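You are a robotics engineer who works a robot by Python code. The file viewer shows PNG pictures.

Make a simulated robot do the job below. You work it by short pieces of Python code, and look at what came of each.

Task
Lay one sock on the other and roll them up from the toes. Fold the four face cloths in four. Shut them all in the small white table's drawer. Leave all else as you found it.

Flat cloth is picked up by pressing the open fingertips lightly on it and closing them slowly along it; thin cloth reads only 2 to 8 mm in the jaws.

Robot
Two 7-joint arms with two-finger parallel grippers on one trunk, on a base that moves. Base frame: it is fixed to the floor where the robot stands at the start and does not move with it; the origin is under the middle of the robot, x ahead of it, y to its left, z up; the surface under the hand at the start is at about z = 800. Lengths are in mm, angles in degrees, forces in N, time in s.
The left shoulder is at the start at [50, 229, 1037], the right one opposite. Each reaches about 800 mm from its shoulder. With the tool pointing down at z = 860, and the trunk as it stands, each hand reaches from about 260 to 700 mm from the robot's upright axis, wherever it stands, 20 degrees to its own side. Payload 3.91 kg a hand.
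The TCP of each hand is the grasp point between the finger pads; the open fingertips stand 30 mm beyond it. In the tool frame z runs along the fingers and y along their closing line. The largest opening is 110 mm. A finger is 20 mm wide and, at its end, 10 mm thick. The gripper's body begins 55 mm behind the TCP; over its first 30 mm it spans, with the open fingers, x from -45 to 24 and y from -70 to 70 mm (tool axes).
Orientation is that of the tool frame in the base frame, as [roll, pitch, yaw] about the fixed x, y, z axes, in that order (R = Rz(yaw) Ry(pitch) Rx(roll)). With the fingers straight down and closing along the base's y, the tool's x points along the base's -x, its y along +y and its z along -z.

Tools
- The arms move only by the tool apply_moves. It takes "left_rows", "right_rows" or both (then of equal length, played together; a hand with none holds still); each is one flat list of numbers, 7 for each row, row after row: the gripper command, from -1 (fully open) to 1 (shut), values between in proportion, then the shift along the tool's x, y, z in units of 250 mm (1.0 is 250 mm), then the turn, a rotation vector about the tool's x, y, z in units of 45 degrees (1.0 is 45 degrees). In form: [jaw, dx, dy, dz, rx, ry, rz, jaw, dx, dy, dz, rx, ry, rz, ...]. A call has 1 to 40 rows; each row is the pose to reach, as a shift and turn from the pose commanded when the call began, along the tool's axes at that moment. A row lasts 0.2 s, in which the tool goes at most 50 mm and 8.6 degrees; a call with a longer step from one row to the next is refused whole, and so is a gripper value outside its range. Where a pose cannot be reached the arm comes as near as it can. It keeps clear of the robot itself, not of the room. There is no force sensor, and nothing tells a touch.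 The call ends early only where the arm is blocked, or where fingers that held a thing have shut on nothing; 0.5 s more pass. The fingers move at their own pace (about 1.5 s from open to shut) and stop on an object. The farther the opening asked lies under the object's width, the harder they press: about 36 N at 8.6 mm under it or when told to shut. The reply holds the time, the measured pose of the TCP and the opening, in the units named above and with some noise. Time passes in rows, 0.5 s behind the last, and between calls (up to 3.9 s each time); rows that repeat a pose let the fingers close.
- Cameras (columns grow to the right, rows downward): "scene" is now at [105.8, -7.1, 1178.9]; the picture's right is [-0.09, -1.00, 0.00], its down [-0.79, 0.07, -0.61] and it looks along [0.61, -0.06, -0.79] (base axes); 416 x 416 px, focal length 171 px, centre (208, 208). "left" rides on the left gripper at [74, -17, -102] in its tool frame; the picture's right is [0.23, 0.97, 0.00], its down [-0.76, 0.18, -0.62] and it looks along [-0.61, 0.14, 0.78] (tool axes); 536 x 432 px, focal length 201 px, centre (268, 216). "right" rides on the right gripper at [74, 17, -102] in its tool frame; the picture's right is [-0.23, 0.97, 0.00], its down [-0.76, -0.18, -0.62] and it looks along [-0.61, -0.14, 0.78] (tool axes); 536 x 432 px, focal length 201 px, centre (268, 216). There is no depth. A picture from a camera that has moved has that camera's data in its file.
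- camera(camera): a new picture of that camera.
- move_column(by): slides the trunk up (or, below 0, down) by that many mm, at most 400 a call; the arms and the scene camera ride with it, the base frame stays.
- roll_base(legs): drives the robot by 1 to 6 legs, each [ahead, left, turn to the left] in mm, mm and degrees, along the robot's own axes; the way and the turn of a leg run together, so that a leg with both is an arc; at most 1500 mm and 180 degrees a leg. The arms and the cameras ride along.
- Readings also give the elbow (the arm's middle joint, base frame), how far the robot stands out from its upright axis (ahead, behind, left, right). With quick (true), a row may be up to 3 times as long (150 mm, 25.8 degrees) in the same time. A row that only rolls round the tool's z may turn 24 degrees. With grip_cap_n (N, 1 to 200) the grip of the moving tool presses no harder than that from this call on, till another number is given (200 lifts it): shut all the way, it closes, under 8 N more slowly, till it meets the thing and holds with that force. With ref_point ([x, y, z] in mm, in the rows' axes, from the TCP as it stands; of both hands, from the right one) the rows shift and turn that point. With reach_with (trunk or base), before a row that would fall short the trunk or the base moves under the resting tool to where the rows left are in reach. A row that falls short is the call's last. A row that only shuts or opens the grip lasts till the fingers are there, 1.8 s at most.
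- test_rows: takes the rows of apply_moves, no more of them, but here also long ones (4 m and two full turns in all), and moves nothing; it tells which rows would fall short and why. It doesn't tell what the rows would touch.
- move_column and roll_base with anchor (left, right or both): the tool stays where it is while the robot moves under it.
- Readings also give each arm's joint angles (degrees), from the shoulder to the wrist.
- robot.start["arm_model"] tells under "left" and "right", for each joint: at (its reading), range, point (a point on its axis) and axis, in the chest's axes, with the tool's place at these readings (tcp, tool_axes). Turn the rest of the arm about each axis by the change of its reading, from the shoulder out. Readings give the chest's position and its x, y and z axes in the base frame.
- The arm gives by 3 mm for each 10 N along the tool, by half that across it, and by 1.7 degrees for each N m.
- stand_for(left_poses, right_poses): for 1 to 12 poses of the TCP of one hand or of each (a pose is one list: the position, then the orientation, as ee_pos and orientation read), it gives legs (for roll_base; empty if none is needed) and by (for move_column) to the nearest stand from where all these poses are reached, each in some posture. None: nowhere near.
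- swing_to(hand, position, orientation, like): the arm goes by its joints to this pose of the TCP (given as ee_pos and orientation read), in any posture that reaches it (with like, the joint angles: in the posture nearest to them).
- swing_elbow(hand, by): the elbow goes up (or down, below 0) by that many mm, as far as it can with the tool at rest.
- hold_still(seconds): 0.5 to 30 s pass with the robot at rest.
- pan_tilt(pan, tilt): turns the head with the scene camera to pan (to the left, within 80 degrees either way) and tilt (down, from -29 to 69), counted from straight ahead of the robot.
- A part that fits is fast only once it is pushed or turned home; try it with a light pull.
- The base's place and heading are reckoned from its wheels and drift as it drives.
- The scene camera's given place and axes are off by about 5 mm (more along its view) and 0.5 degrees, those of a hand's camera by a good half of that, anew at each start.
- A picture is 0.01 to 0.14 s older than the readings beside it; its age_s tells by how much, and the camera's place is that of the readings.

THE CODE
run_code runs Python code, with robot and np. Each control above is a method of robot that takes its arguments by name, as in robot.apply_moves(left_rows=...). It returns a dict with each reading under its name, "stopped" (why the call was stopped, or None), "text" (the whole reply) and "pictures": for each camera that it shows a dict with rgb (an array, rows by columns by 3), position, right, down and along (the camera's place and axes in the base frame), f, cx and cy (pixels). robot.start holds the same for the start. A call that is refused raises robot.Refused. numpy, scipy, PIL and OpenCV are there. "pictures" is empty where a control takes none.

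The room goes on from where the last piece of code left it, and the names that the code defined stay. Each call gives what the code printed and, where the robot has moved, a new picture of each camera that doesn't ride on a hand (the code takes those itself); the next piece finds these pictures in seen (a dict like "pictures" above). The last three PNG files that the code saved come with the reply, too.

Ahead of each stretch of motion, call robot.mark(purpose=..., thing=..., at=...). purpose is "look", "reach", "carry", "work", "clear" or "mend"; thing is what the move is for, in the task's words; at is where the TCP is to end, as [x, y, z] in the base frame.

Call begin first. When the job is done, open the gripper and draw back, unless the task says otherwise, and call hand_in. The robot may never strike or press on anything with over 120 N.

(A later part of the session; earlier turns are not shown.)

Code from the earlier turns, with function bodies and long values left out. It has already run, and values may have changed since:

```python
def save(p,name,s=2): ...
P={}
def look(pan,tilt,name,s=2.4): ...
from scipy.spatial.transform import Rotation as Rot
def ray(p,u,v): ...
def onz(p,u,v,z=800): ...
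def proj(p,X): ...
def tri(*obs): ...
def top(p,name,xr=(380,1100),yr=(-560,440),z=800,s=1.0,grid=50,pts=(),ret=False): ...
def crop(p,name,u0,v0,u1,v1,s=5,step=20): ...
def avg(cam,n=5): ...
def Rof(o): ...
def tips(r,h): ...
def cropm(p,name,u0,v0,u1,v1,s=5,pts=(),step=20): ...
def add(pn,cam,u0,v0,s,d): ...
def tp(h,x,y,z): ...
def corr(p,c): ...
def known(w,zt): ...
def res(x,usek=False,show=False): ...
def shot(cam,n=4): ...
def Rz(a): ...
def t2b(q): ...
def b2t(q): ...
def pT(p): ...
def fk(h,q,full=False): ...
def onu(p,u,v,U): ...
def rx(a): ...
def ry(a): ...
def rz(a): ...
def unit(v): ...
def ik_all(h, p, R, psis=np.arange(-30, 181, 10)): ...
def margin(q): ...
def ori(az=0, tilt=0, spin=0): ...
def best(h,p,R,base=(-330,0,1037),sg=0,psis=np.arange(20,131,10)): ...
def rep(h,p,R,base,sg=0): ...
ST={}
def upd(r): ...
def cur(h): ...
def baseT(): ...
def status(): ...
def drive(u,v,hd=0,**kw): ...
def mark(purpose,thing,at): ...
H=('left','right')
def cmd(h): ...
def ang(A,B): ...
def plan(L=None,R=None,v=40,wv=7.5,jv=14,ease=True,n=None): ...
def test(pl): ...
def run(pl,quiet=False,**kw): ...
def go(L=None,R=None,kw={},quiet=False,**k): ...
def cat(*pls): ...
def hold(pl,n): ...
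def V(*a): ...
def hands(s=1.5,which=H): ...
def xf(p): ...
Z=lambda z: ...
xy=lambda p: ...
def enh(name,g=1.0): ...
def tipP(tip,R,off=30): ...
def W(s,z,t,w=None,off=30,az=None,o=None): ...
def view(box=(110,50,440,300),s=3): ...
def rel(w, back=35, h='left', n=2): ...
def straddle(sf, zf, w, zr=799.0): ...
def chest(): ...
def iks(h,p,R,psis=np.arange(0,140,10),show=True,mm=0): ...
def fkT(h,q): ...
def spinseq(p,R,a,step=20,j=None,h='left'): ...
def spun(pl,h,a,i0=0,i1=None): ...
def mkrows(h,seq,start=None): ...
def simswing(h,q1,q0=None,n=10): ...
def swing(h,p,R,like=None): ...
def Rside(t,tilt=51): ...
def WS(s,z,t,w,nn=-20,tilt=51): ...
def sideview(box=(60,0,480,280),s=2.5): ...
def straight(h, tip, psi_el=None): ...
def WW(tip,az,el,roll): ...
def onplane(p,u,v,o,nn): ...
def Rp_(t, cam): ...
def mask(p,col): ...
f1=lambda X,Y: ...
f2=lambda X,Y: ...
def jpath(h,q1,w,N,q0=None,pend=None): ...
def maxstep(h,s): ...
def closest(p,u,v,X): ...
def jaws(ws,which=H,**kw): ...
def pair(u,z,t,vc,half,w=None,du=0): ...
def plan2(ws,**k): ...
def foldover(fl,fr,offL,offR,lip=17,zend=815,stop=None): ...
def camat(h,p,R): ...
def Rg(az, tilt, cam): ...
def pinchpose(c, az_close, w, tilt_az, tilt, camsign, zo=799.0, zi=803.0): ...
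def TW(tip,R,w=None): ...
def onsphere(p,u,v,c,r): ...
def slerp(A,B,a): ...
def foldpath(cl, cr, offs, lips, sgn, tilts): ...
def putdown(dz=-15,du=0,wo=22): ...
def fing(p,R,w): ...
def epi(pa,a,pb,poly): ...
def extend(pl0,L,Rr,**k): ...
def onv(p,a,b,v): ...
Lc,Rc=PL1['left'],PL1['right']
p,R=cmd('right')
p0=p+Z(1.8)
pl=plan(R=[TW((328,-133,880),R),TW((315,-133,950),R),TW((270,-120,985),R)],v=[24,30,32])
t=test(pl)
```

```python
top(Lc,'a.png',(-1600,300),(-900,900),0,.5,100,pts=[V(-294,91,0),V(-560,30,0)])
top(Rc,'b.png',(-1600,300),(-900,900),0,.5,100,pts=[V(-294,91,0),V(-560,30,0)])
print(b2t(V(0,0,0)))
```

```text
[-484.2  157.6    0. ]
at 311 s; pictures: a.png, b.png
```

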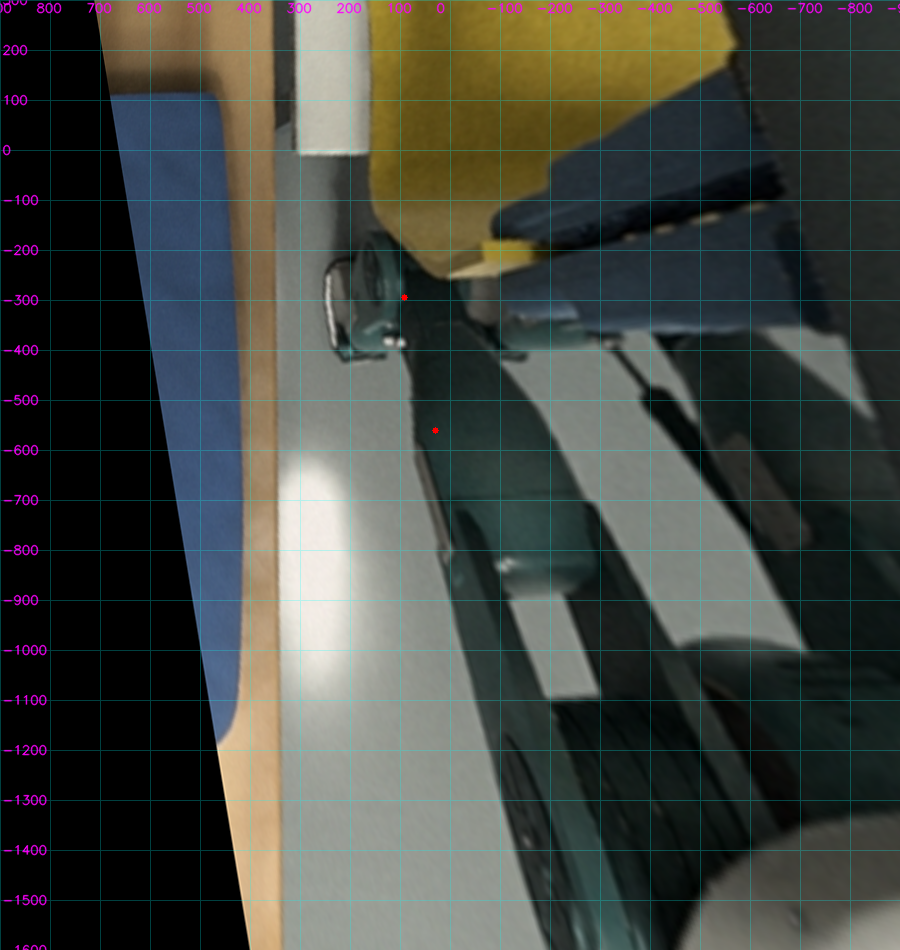

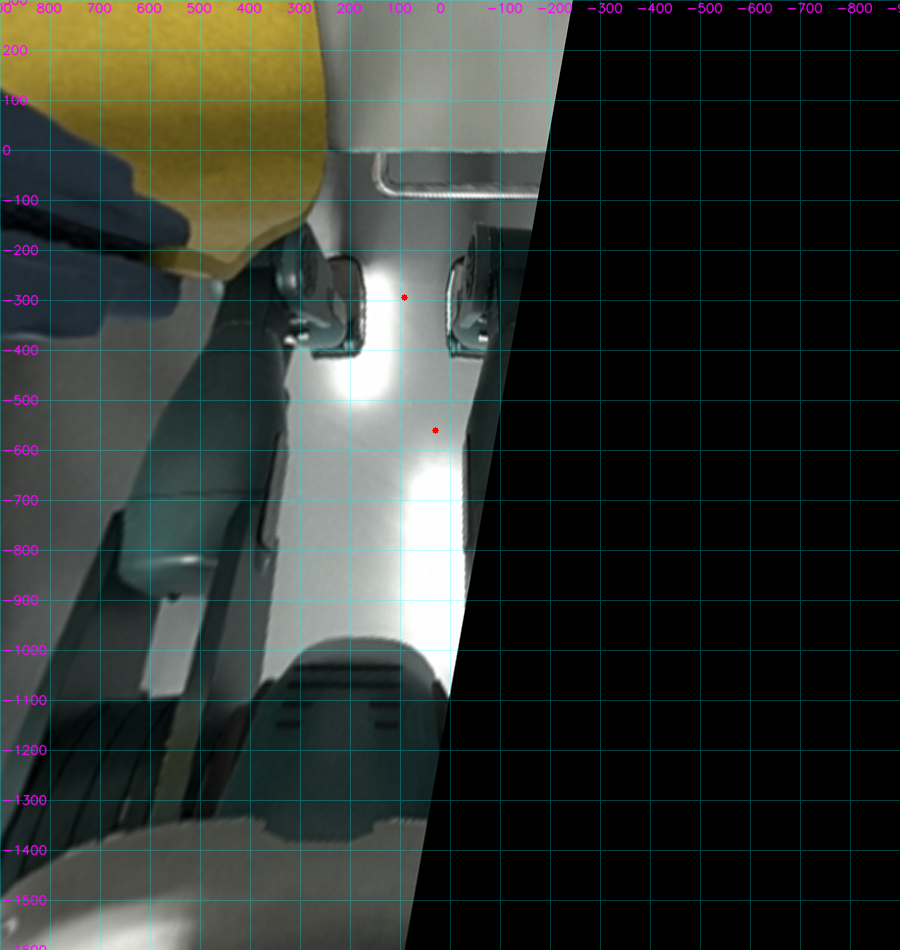

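```python
for bu,bv,t in((-570,20,65),(-550,20,60),(-530,20,55)):
    d=V(-294.6-bu,90.8-bv,0);Rh=Rp_(t,1);bar=V(-30,20,691)+d
    ph=bar-Rh[:,2]*10
    pl=plan([(ph-Rh[:,2]*70,Rh,44),(ph,Rh,44),(ph+V(-265,0,0),Rh,0),(ph+V(-265,0,0)-Rh[:,2]*35,Rh,44)]);print(bu,t);test(pl)
    iks('left',ph+V(-265,0,0),Rh,[40,60])
```

```text
-570 65
26 rows: left hand would fall short: row 20, 21, 22, 23, 24, 25, 26 (row 20: the arm would meet the robot's body; short by 15.0 mm and 0.0 degrees; no clear posture reaches the last pose from here; it does with the base -100.0 mm ahead and 0.0 to the left; with reach_with the robot looks for a place from which the rows are in reach)
40 [  28   12 -113  101  -40 -104   18] [-105.  367.  847.]
40 [  28   12 -113  101  140  104 -162] [-105.  367.  847.]
60 [  41    4 -128  101  -23 -112   32] [-48. 327. 880.]
60 [  41    4 -128  101  157  112 -148] [-48. 327. 880.]
-550 60
26 rows: left hand would fall short: row 20, 21, 22, 23, 24, 25, 26 (row 20: the arm would meet the robot's body; short by 29.0 mm and 0.0 degrees; no clear posture reaches the last pose from here; it does with the base -100.0 mm ahead and 0.0 to the left; with reach_with the robot looks for a place from which the rows are in reach)
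40 [  29   11 -115  105  -34 -106   19] [-100.  363.  849.]
40 [  29   11 -115  105  146  106 -161] [-100.  363.  849.]
60 [  43    3 -130  105  -17 -113   35] [-42. 320. 884.]
60 [  43    3 -130  105  163  113 -145] [-42. 320. 884.]
-530 55
26 rows: left hand would fall short: row 19, 20, 21, 22, 23, 24, 25, 26 (row 19: the arm would meet the robot's body; short by 5.0 mm and 0.0 degrees; no clear posture reaches the last pose from here; it does with the base -100.0 mm ahead and 0.0 to the left; with reach_with the robot looks for a place from which the rows are in reach)
40 [  30   10 -117  108  -28 -109   21] [-95. 359. 852.]
40 [  30   10 -117  108  152  109 -159] [-95. 359. 852.]
60 [  44    2 -131  108  -10 -114   37] [-38. 313. 888.]
at 311 s; pictures: scene
```

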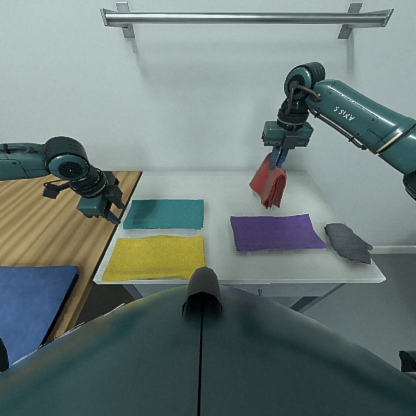

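```python
for bu,bv,t in((-590,0,50),(-580,-60,52),(-620,10,55)):
    d=V(-294.6-bu,90.8-bv,0);Rh=Rp_(t,1);bar=V(-30,15,691)+d
    ph=bar-Rh[:,2]*10
    pl=plan([(ph-Rh[:,2]*70,Rh,44),(ph,Rh,44),(ph+V(-265,0,0),Rh,0),(ph+V(-265,0,0)-Rh[:,2]*35,Rh,44),(ph+V(-280,60,140),Rp_(30,1),44)]);print(bu,t);test(pl)
    iks('left',ph,Rh,[60]);iks('left',ph+V(-265,0,0),Rh,[60])
```

```text
-590 50
28 rows: left hand would fall short: row 20, 21, 22, 23, 24, 25, 26, 27, 28 (row 20: the arm would meet the robot's body; short by 5.0 mm and 0.0 degrees; another posture of the arm reaches the last pose; with reach_with the robot looks for a place from which the rows are in reach)
60 [ 43  11 -80  73  -5 -62  -7] [-29. 359. 900.]
60 [  43   14 -117  110  -13 -101   24] [-42. 376. 892.]
-580 52
27 rows: left hand would fall short: row 18, 19, 20, 21, 22, 23, 24, 25, 26, 27 (row 18: the arm would meet the robot's body; short by 5.0 mm and 0.0 degrees; the last pose is in reach with the trunk moved by 50.0 mm; with reach_with the robot looks for a place from which the rows are in reach)
60 [ 38  21 -76  83 -10 -60  -8] [-55. 413. 892.]
60 [  42   24 -120  117  -21 -100   26] [-57. 432. 900.]
60 [  42   24 -120  117  159  100 -154] [-57. 432. 900.]
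-620 55
29 rows: left hand would fall short: row 23, 24, 25 (row 23: the arm would meet the robot's body; short by 8.0 mm and 0.0 degrees; another posture of the arm reaches the last pose; with reach_with the robot looks for a place from which the rows are in reach)
60 [ 44   6 -80  64 -11 -56  -3] [-24. 335. 902.]
60 [  41   13 -114  105  -18  -98   22] [-47. 372. 887.]
60 [  41   13 -114  105  162   98 -158] [-47. 372. 887.]
at 311 s; pictures: scene
```

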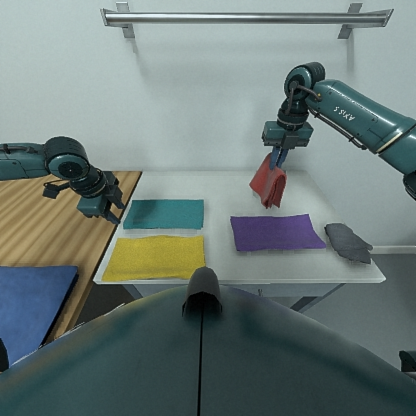

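```python
for bu,bv,t in((-640,20,55),(-650,20,58)):
    d=V(-294.6-bu,90.8-bv,0);Rh=Rp_(t,1);bar=V(-30,15,691)+d
    ph=bar-Rh[:,2]*10
    pl=plan([(ph-Rh[:,2]*70,Rh,44),(ph,Rh,44),(ph+V(-265,0,0),Rh,0),(ph+V(-265,0,0)-Rh[:,2]*32,Rh,44),(ph+V(-270,80,200),Rp_(30,1),44)]);print(bu,t);test(pl)
def Rx_(a): return Rot.from_euler('x',a,degrees=True).as_matrix()
d=V(-294.6+410,90.8-20,0);R4=ori(0,4,180)
for v0,v1 in((-280,-140),(-130,10)):
    ws=[TW(V(-150,v0,850)+d,R4),TW(V(-150,v0,775)+d,R4),TW(V(-150,(v0+v1)/2,705)+d,Rx_(-15)@R4),TW(V(-150,v1,650)+d,Rx_(-30)@R4),TW(V(-150,v1,850)+d,R4)]
    print('R',v0,ws[3][1][:,2].round(2));test(plan(R=ws))
for sp in(0,-180):
    RT=ori(0,15,sp);RLm=ori(0,10,-90)
    ws=[TW(V(150,240,900)+d,slerp(RLm,RT,.5)),TW(V(246,240,806)+d,RT),TW(V(200,240,980)+d,RT),TW(V(-140,280,980)+d,RT),TW(V(-140,280,775)+d,RT),TW(V(-140,140,650)+d,Rx_(30)@RT),TW(V(-140,130,775)+d,RT),TW(V(-140,-10,650)+d,Rx_(30)@RT)]
    print('L',sp);test(plan(ws))
```

```text
-640 55
31 rows: every row is in reach
-650 58
31 rows: every row is in reach
R -280 [ 0.1 -0.5 -0.9]
32 rows: right hand would fall short: row 11, 12, 13, 14, 15, 31, 32 (row 11: joint 4 at its end (1 is at the shoulder); short by 19.0 mm and 0.0 degrees; the last pose is in reach with the trunk moved by 50.0 mm; with reach_with the robot looks for a place from which the rows are in reach)
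R -130 [ 0.1 -0.5 -0.9]
32 rows: right hand would fall short: row 11, 12, 13, 14 (row 11: joint 4 at its end (1 is at the shoulder); short by 11.0 mm and 0.0 degrees; another posture of the arm reaches the last pose; with reach_with the robot looks for a place from which the rows are in reach)
L 0
62 rows: left hand would fall short: row 21, 22, 23, 24, 25, 26, 27, 28, 29, 30, 31, 32, 33, 34, 35, 36, 37, 38 (row 21: joint 4 at its end (1 is at the shoulder); short by 4.0 mm and 0.0 degrees; another posture of the arm reaches the last pose; with reach_with the robot looks for a place from which the rows are in reach)
L -180
62 rows: left hand would fall short: row 21, 22, 23, 24, 25, 26, 27, 28, 29, 30, 31, 32, 33, 34, 35, 36, 37, 38 (row 21: joint 4 at its end (1 is at the shoulder); short by 4.0 mm and 0.0 degrees; another posture of the arm reaches the last pose; with reach_with the robot looks for a place from which the rows are in reach)
at 311 s; pictures: scene
```

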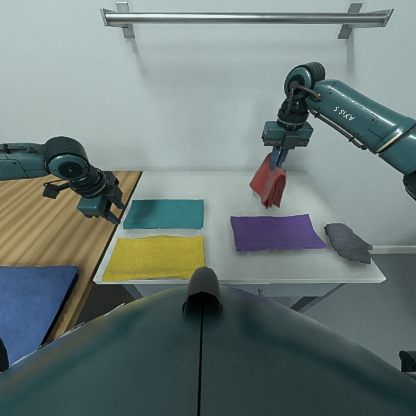

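```python
mark('reach','drawer',[-38,15,697])
CMD={h:None for h in H};drive(-640,20);status()
P['sc']=pT(shot('scene',5));save(P['sc'],'a.png',2.4)
top(P['sc'],'b.png',(-150,440),(-450,450),799,1.1,50)
```

```text
left [-196.2  279.3  925.4] z [0.24, -0.0, -0.97] w 40.3 q [ 112   60 -118  118   83  -69  -32] elb [-427.  507. 1176.]
right [ -76.6 -192.  1015.3] z [0.06, -0.01, -1.0] w 8.1 q [ 88  33 -71  76 -99 105  42] elb [-318. -365. 1119.]
t 313.4 base (array([-640.6,   15.5]), np.float64(0.10000000000000142)) chest 1122.2 stopped None
at 315 s; pictures: scene, a.png, b.png
```

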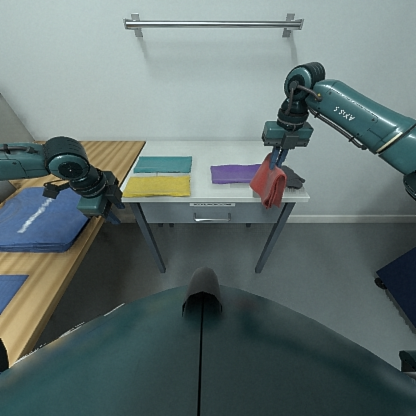

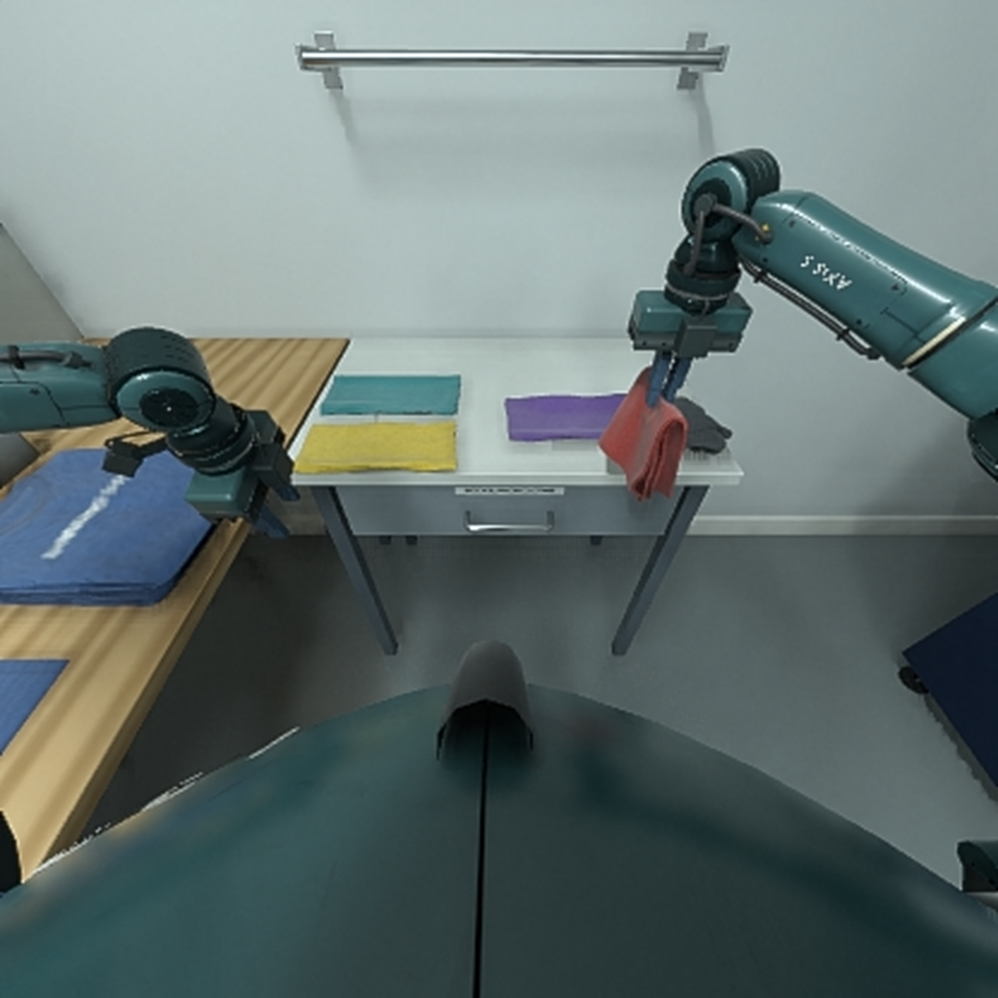

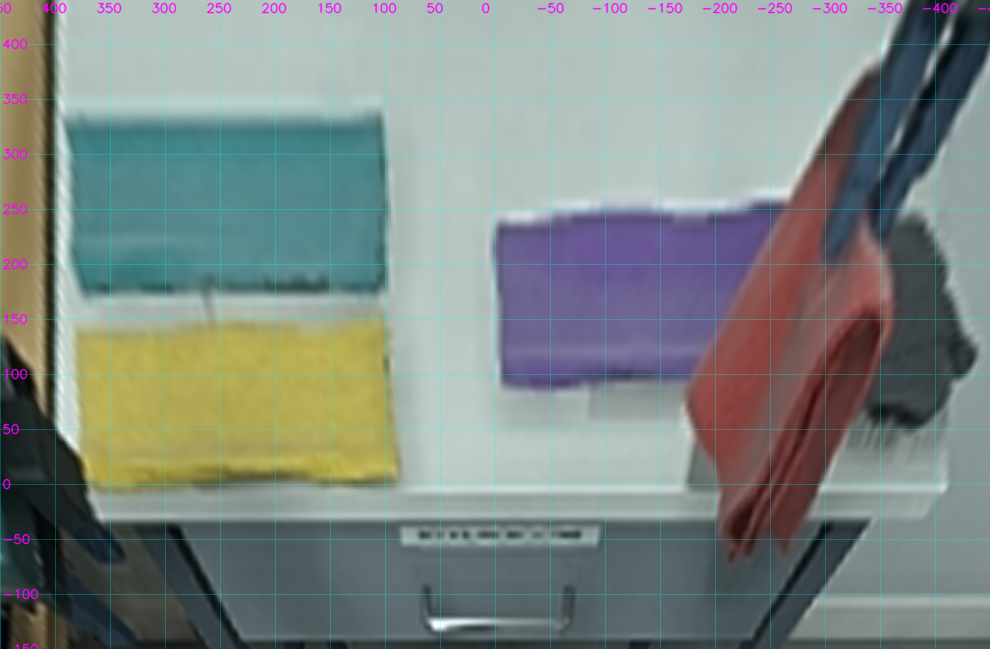

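```python
Rh=Rp_(55,1);bar=V(-30,5,691);ph=bar-Rh[:,2]*10
pl=plan([(V(-175,150,850),Rp_(35,1),42),(ph-Rh[:,2]*75,Rh,44)]);t=test(pl)
if 'every row' in t['text']:
    run(pl);status()
    P['left']=pT(shot('left',4));save(P['left'],'a.png',2)
    P['sc']=pT(shot('scene',5));crop(P['sc'],'b.png',160,180,270,250,8,10)
```

```text
10 rows: every row is in reach
left [-100.2    5.1  739.9] err [-0.6  0.1  0.1] 0.1deg w 43.4 q [  72    4 -120   80   14  -68   26]
left [-100.2    5.1  739.9] z [0.82, -0.0, -0.57] w 43.4 q [  72    4 -120   80   14  -68   26] elb [-297.  251. 1017.]
right [ -77.  -192.  1015.4] z [0.06, -0.01, -1.0] w 8.1 q [ 88  33 -71  76 -99 104  42] elb [-318. -365. 1119.]
t 317.3 base (array([-641. ,   15.4]), np.float64(0.10000000000000142)) chest 1122.6 stopped None
at 317 s; pictures: scene, a.png, b.png
```

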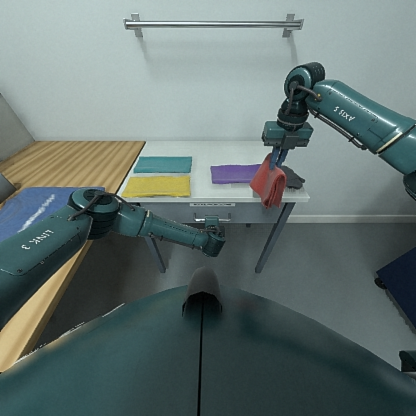

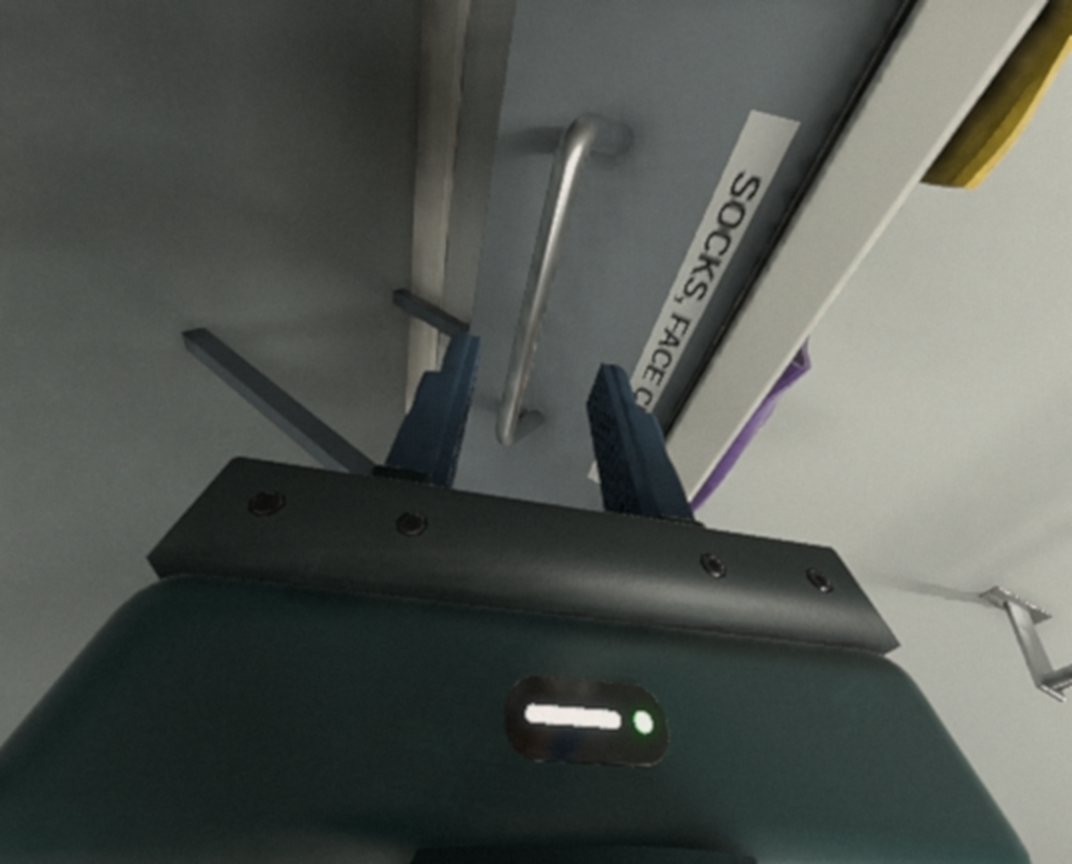

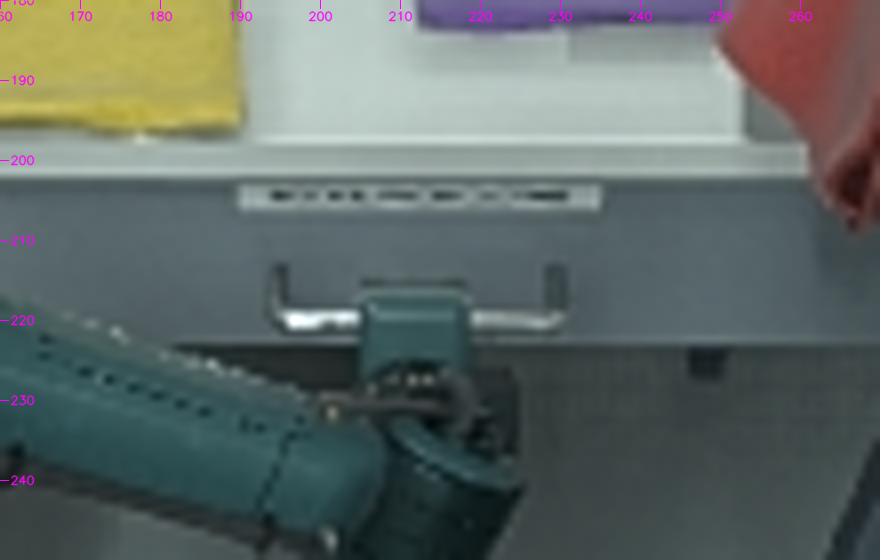

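```python
print(tri((P['left'],577/2,140/2),(P['sc'],196,219.7)),tri((P['left'],506/2,438/2),(P['sc'],229.3,219.7)))
print('foot',tri((P['left'],620/2,138/2),(P['sc'],195,214)),tri((P['left'],533/2,420/2),(P['sc'],229.3,214)))
print('label',tri((P['left'],752/2,111/2),(P['sc'],190,206.2)))
o1,d1=ray(P['left'],568/2,170/2);o2,d2=ray(P['left'],510/2,400/2);n=unit(np.cross(d1,d2));print(n,(bar-o1)@n)
for u in(-34,-30,-26): print(onu(P['left'],568/2,170/2,u),onu(P['left'],510/2,400/2,u))
cropm(P['left'],'a.png',200,30,420,260,4,pts=[V(-30,v,691) for v in(-70,-35,5,35,70)]+fing(ph,Rh,44))
```

```text
(array([-28.5,  70.9, 687.5]), [3.5, 3.5]) (array([-24.9, -82.6, 684.7]), [1.7, 1.7])
foot (array([  3. ,  76.1, 690.6]), [2.5, 2.5]) (array([ 10.3, -86.1, 683.4]), [0.7, 0.7])
label (array([  5.4,  95.3, 738.4]), [1.8, 1.8])
[-0.5  0.  -0.9] -3.2292767050987594
[-34.   64.7 690.9] [-34.  -46.2 688.4]
[-30.   64.3 688.6] [-30.  -49.3 686.1]
[-26.   64.  686.3] [-26.  -52.5 683.7]
at 317 s; pictures: a.png
```

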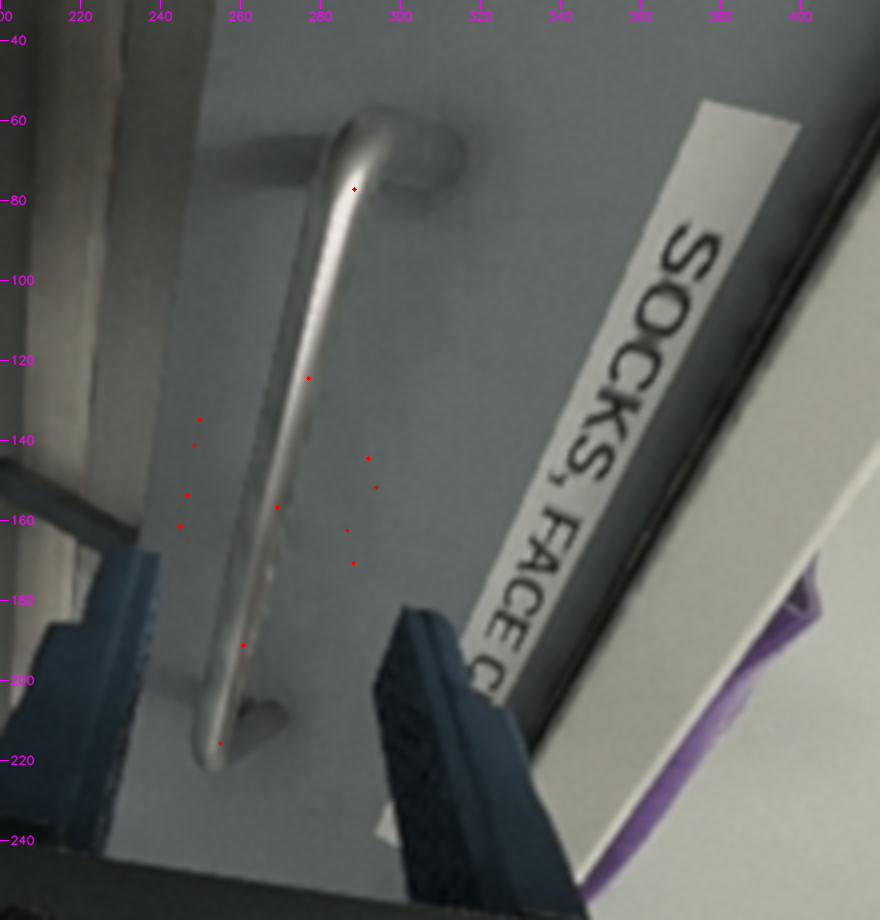

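```python
bar=V(-29,0,686.8);ph=bar-Rh[:,2]*13
go([(ph,Rh,35)],v=24)
jaws([22,0,0],['left'])
mark('work','drawer',ph+V(-235,0,0))
run(plan([(ph+V(-14,0,0),)],v=7,ease=False))
err=cur('left')[0]-cmd('left')[0];print(err)
if abs(err[0])<5 and ST['left_width']>6:
    pl=plan([(ph+V(-235,0,0),)],v=28);t=test(pl)
    if 'every row' in t['text']: run(pl)
status()
P['left']=pT(shot('left',3));P['right']=pT(shot('right',3));P['sc']=pT(shot('scene',5))
save(P['right'],'a.png',1.8);crop(P['sc'],'b.png',100,130,320,300,4.5,20)
```

```text
left [-40.3  -0.1 693.9] err [-0.7 -0.1 -0.4] 0.2deg w 35.0 q [  66   -4 -122   53   14  -52   23]
left [-38.9   0.4 696.5] err [0.8 0.4 2.2] 0.4deg w 11.8 q [  66   -4 -121   53   14  -52   23]
left [-52.2   0.4 696.3] err [1.4 0.4 2. ] 0.4deg w 11.8 q [  66   -3 -121   57   13  -55   25]
[1.4 0.4 2. ]
9 rows: every row is in reach
left [-274.8   -0.9  694.3] err [-0.2 -0.9  0. ] 0.4deg w 11.8 q [  60    1 -128   97    3  -94   38]
left [-274.8   -0.9  694.3] z [0.82, -0.0, -0.57] w 11.8 q [  60    1 -128   97    3  -94   38] elb [-326.  234.  956.]
right [ -76.9 -192.4 1015.2] z [0.06, -0.01, -1.0] w 8.1 q [ 88  33 -71  76 -99 105  42] elb [-318. -365. 1119.]
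t 323.3 base (array([-641. ,   15.4]), np.float64(0.10000000000000142)) chest 1122.2 stopped None
at 323 s; pictures: scene, a.png, b.png
```

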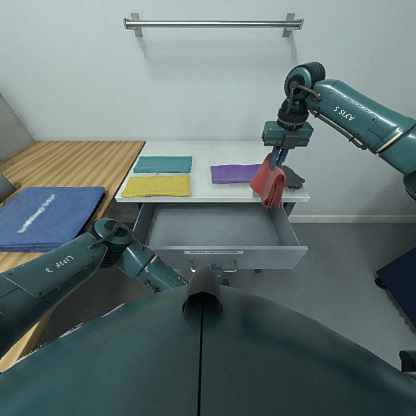

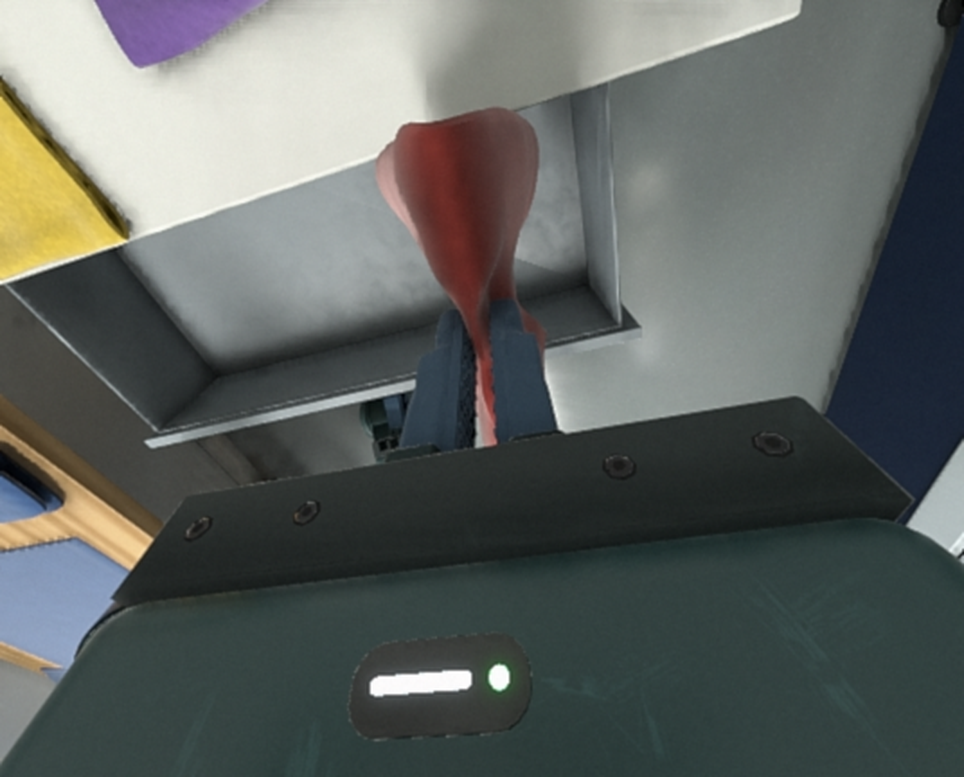

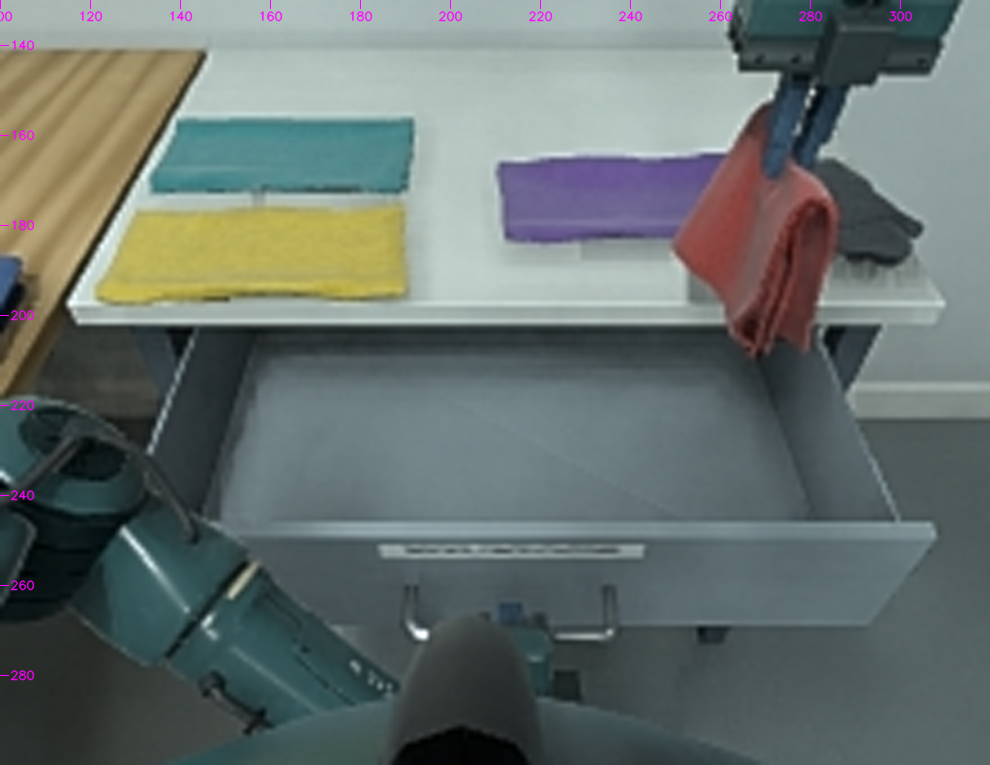

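```python
Rc,Sc=P['right'],P['sc'];s=lambda x,y:(100+x/4.5,130+y/4.5);r_=lambda x,y:(x/1.8,y/1.8)
print('panel top outer',tri((Rc,*r_(641,331)),(Sc,*s(936,537))),'inner',tri((Rc,*r_(621,305)),(Sc,*s(930,523))))
print('rim right front',tri((Rc,*r_(620,322)),(Sc,*s(899,535))))
print('table corner',tri((Rc,*r_(801,14)),(Sc,*s(944,304))))
def lineX(pa,a1,a2,pb,b1,b2):
    o1,d1=ray(pa,*a1);_,d2=ray(pa,*a2);n1=unit(np.cross(d1,d2));o2,e1=ray(pb,*b1);_,e2=ray(pb,*b2);n2=unit(np.cross(e1,e2))
    return [np.linalg.solve(np.array([n1,n2,[1,0,0]]),[n1@o1,n2@o2,u]) for u in(-200,0)]
print('floor right',lineX(Rc,r_(571,100),r_(587,283),Sc,s(765,380),s(808,520)))
print('floor left',lineX(Rc,r_(120,252),r_(216,375),Sc,s(243,365),s(203,510)))
print('rim right',lineX(Rc,r_(608,88),r_(620,320),Sc,s(820,332),s(897,520)))
print('rim left',lineX(Rc,r_(8,288),r_(160,428),Sc,s(198,330),s(150,450)))
for u in(-215,-205): print(onu(Rc,*r_(216,375),u),onu(Rc,*r_(587,285),u),onu(Rc,*r_(160,428),u),onu(Rc,*r_(620,322),u))
crop(Rc,'a.png',290,30,380,200,6,10)
```

```text
panel top outer (array([-223.8, -327.8,  759.1]), [0.0, 0.0]) inner (array([-201.5, -324.5,  744.2]), [12.2, 12.2])
rim right front (array([-214.1, -309.4,  745.8]), [0.7, 0.7])
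table corner (array([  -4.5, -410.5,  800.3]), [2.2, 2.2])
floor right [array([-200. , -305.2,  609.8]), array([   0. , -307.6,  616.4])]
floor left [array([-200. ,  286.3,  631.5]), array([  0. , 298.3, 613.2])]
rim right [array([-200. , -308.8,  751.1]), array([   0. , -307.6,  759.7])]
rim left [array([-200. ,  300.6,  746.3]), array([  0. , 290.8, 758.9])]
[-215.   316.2  602.5] [-215.  -303.   618.6] [-215.   307.9  740.7] [-215.  -310.4  744.8]
[-205.   290.1  627.9] [-205.  -298.4  643.3] [-205.   282.2  759.2] [-205.  -305.4  763.2]
at 323 s; pictures: a.png
```

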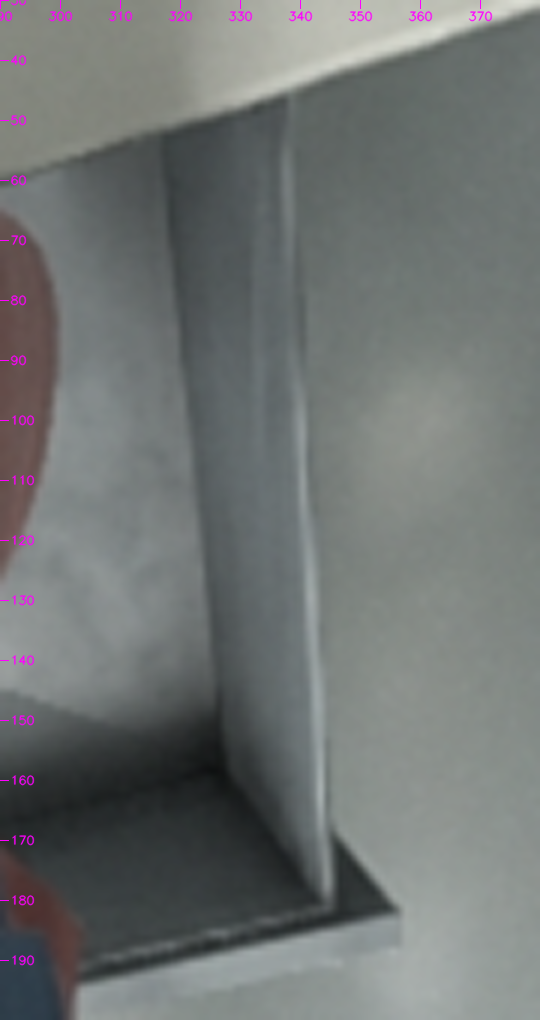

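```python
run(plan([(ph+V(-255,0,0),)],v=10,ease=False))
pe=cmd('left')[0]
mark('clear','drawer',[-175,237,920])
run({'left':[(pe,Rh,24),(pe,Rh,36)]},True)
RY=ori(0,4,-180);RR=ori(0,4,180);RRl=Rx_(-32)@RR
L=[(pe-Rh[:,2]*30,Rh,38),(V(-305,60,835),Rp_(35,1),44),(V(-250,160,905),slerp(Rp_(15,1),RY,.4),50),TW((-180,237,895),RY,54)]
Rr=[cmd('right'),TW((-95,-205,950),slerp(RR,RRl,.2)),TW((-125,-228,870),slerp(RR,RRl,.6)),TW((-143,-240,790),RRl)]
pl=plan(L,Rr,v=[18,40,40,40]);t=test(pl)
if 'every row' in t['text']:
    mark('carry','red face cloth',Rr[-1][0]);run(pl);status()
```

```text
left [-294.3   -1.1  694.2] err [ 0.3 -1.1 -0.1] 0.4deg w 11.8 q [  58    0 -129   99    2  -97   39]
20 rows: every row is in reach
left [-182.   236.9  925.4] err [ 0.1 -0.1  0.5] 0.4deg w 52.6 q [  99   50 -103  107   91  -81 -124]
right [-145.1 -224.1  815.3] err [-0.  -0.  -0.1] 0.3deg w 7.8 q [  74   33  -94   89 -124  103   57]
left [-182.   236.9  925.4] z [0.06, 0.0, -1.0] w 52.6 q [  99   50 -103  107   91  -81 -124] elb [-378.  472. 1151.]
right [-145.1 -224.1  815.3] z [0.07, -0.52, -0.85] w 7.8 q [  74   33  -94   89 -124  103   57] elb [-328. -362. 1046.]
t 329.8 base (array([-641. ,   15.4]), np.float64(0.10000000000000142)) chest 1121.5 stopped None
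at 330 s; pictures: scene
```

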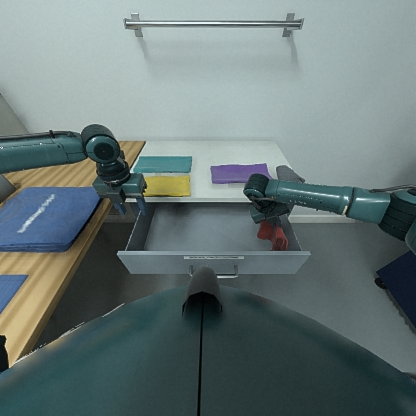

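```python
P['left']=pT(shot('left',3));P['right']=pT(shot('right',3));P['sc']=pT(shot('scene',5))
save(P['right'],'a.png',1.8);crop(P['sc'],'b.png',200,170,330,290,7.5,10);save(P['left'],'c.png',1.8)
```

```text
at 331 s; pictures: a.png, b.png, c.png
```

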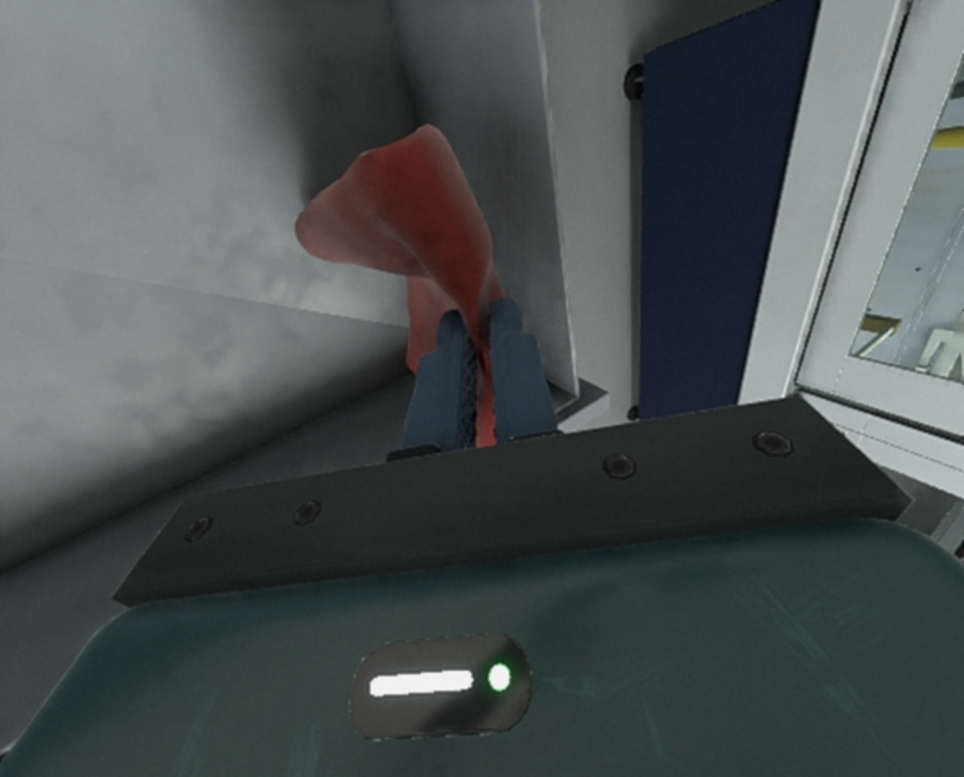

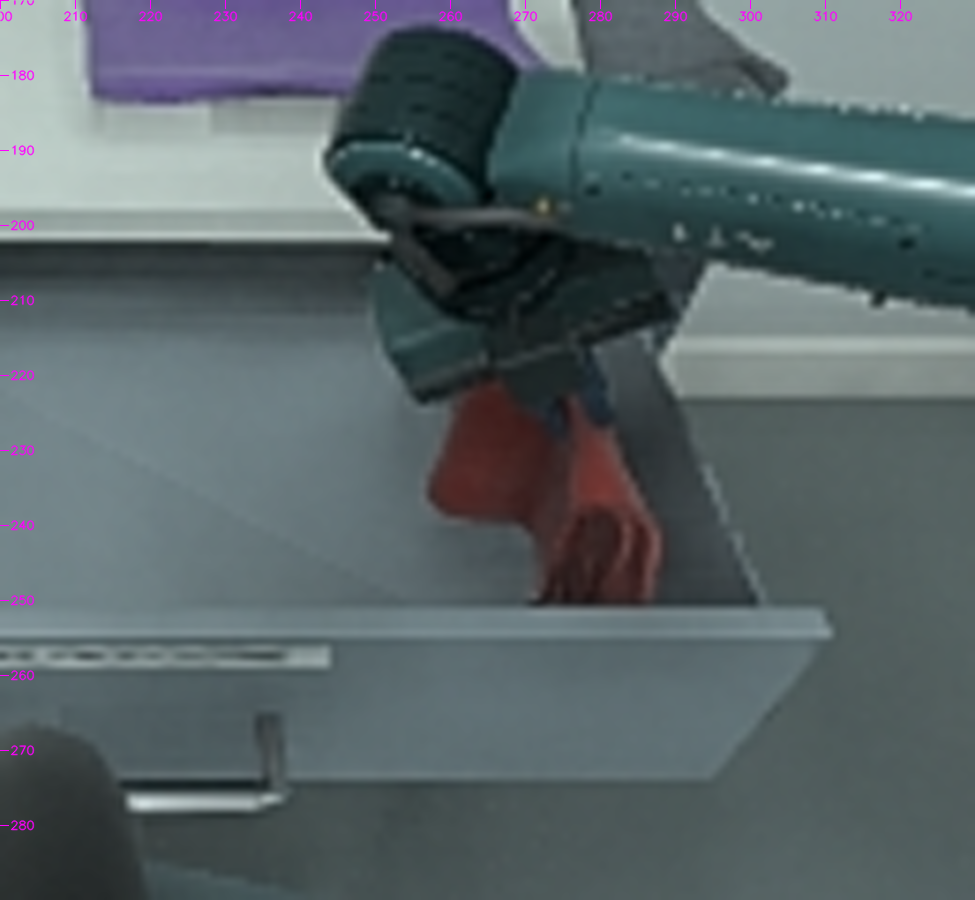

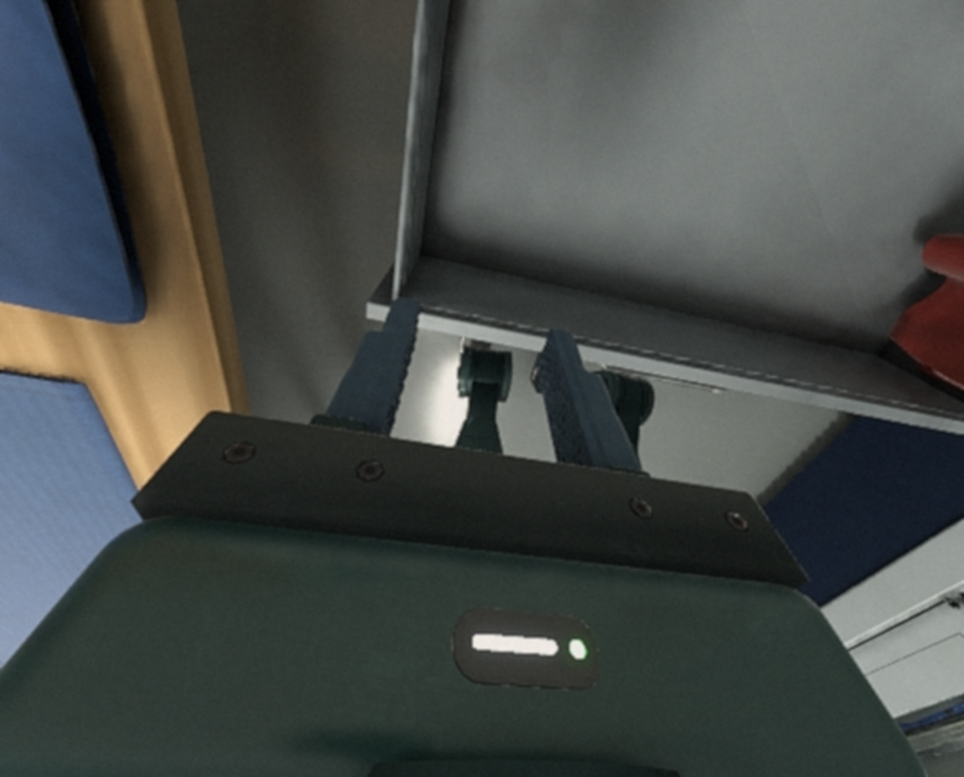

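```python
Lc,Rc,Sc=P['left'],P['right'],P['sc']
print('lead far',tri((Rc,*r_(297,228)),(Sc,257.3,236),(Lc,*r_(923,250))))
print('lead near',tri((Rc,*r_(407,362)),(Lc,*r_(890,340))))
print('top far',tri((Rc,*r_(425,128)),(Sc,266,219)))
print('top near',tri((Rc,*r_(510,300)),(Sc,286,240)))
print('floor front line')
def planeN(p,a,b): 
    o,d1=ray(p,*a);_,d2=ray(p,*b);n=unit(np.cross(d1,d2));return n,n@o
for u in(-232,-226,-220): print(u,onu(Lc,*r_(422,256),u),onu(Lc,*r_(860,350),u),onu(Rc,*r_(410,372),u),onu(Rc,*r_(5,572),u))
print('panel corner',tri((Lc,*r_(367,318)),(Sc,116.5,254.5)),tri((Rc,*r_(609,407)),(Sc,311,254.5)))
print('floor left',lineX(Lc,r_(451,5),r_(422,254),PSc,s(243,365),s(203,510)) if False else '')
print('floor left',lineX(Lc,r_(451,5),r_(422,254),Sc,s(243,365),s(203,510)))
print('floor right',lineX(Rc,r_(390,5),r_(418,122),Sc,s(765,380),s(808,520)))
```

```text
lead far (array([-101.8, -201.4,  661.2]), [4.5, 2.3, 5.6])
lead near (array([-194. , -228.7,  680. ]), [0.1, 0.1])
top far (array([ -73.2, -238.9,  749.1]), [16.2, 16.2])
top near (array([-162.8, -287.1,  726.5]), [4.3, 4.3])
floor front line
-232 [-232.   289.   629.1] [-232.  -302.   606.9] [-232.  -238.7  623.1] [-232.    49.2  622.9]
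-226 [-226.   287.3  649.8] [-226.  -273.4  628.7] [-226.  -236.5  634.5] [-226.    39.9  634.3]
-220 [-220.   285.5  670.5] [-220.  -244.8  650.5] [-220.  -234.4  645.8] [-220.    30.6  645.6]
panel corner (array([-248.7,  313.2,  766. ]), [0.1, 0.1]) (array([-247. , -326.4,  766.3]), [1.4, 1.4])
floor left 
floor left [array([-200. ,  290.3,  621.5]), array([  0. , 292.1, 627.9])]
floor right [array([-200. , -369.8,  471.4]), array([   0. , -416.9,  382.7])]
at 331 s; pictures: none, as the robot has not moved
```

```python
RRr=Rx_(28)@RR
pl=plan(R=[TW((-141,-62,782),RRr)],v=30,wv=7);t=test(pl)
if 'every row' in t['text']:
    run(pl)
```

```text
10 rows: every row is in reach
right [-142.4  -76.3  808.5] err [ 0.7 -0.2  0.1] 0.2deg w 7.3 q [ 58  37 -71  90 -99  65  47]
at 334 s; pictures: scene
```

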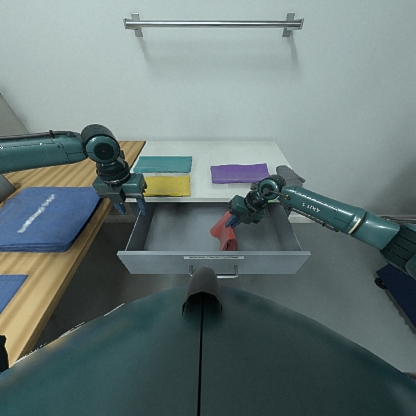

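```python
P['left']=pT(shot('left',3));P['right']=pT(shot('right',3));P['sc']=pT(shot('scene',5))
save(P['right'],'a.png',1.8);crop(P['sc'],'b.png',180,170,310,290,7.5,10);save(P['left'],'c.png',1.8)
```

```text
at 335 s; pictures: a.png, b.png, c.png
```

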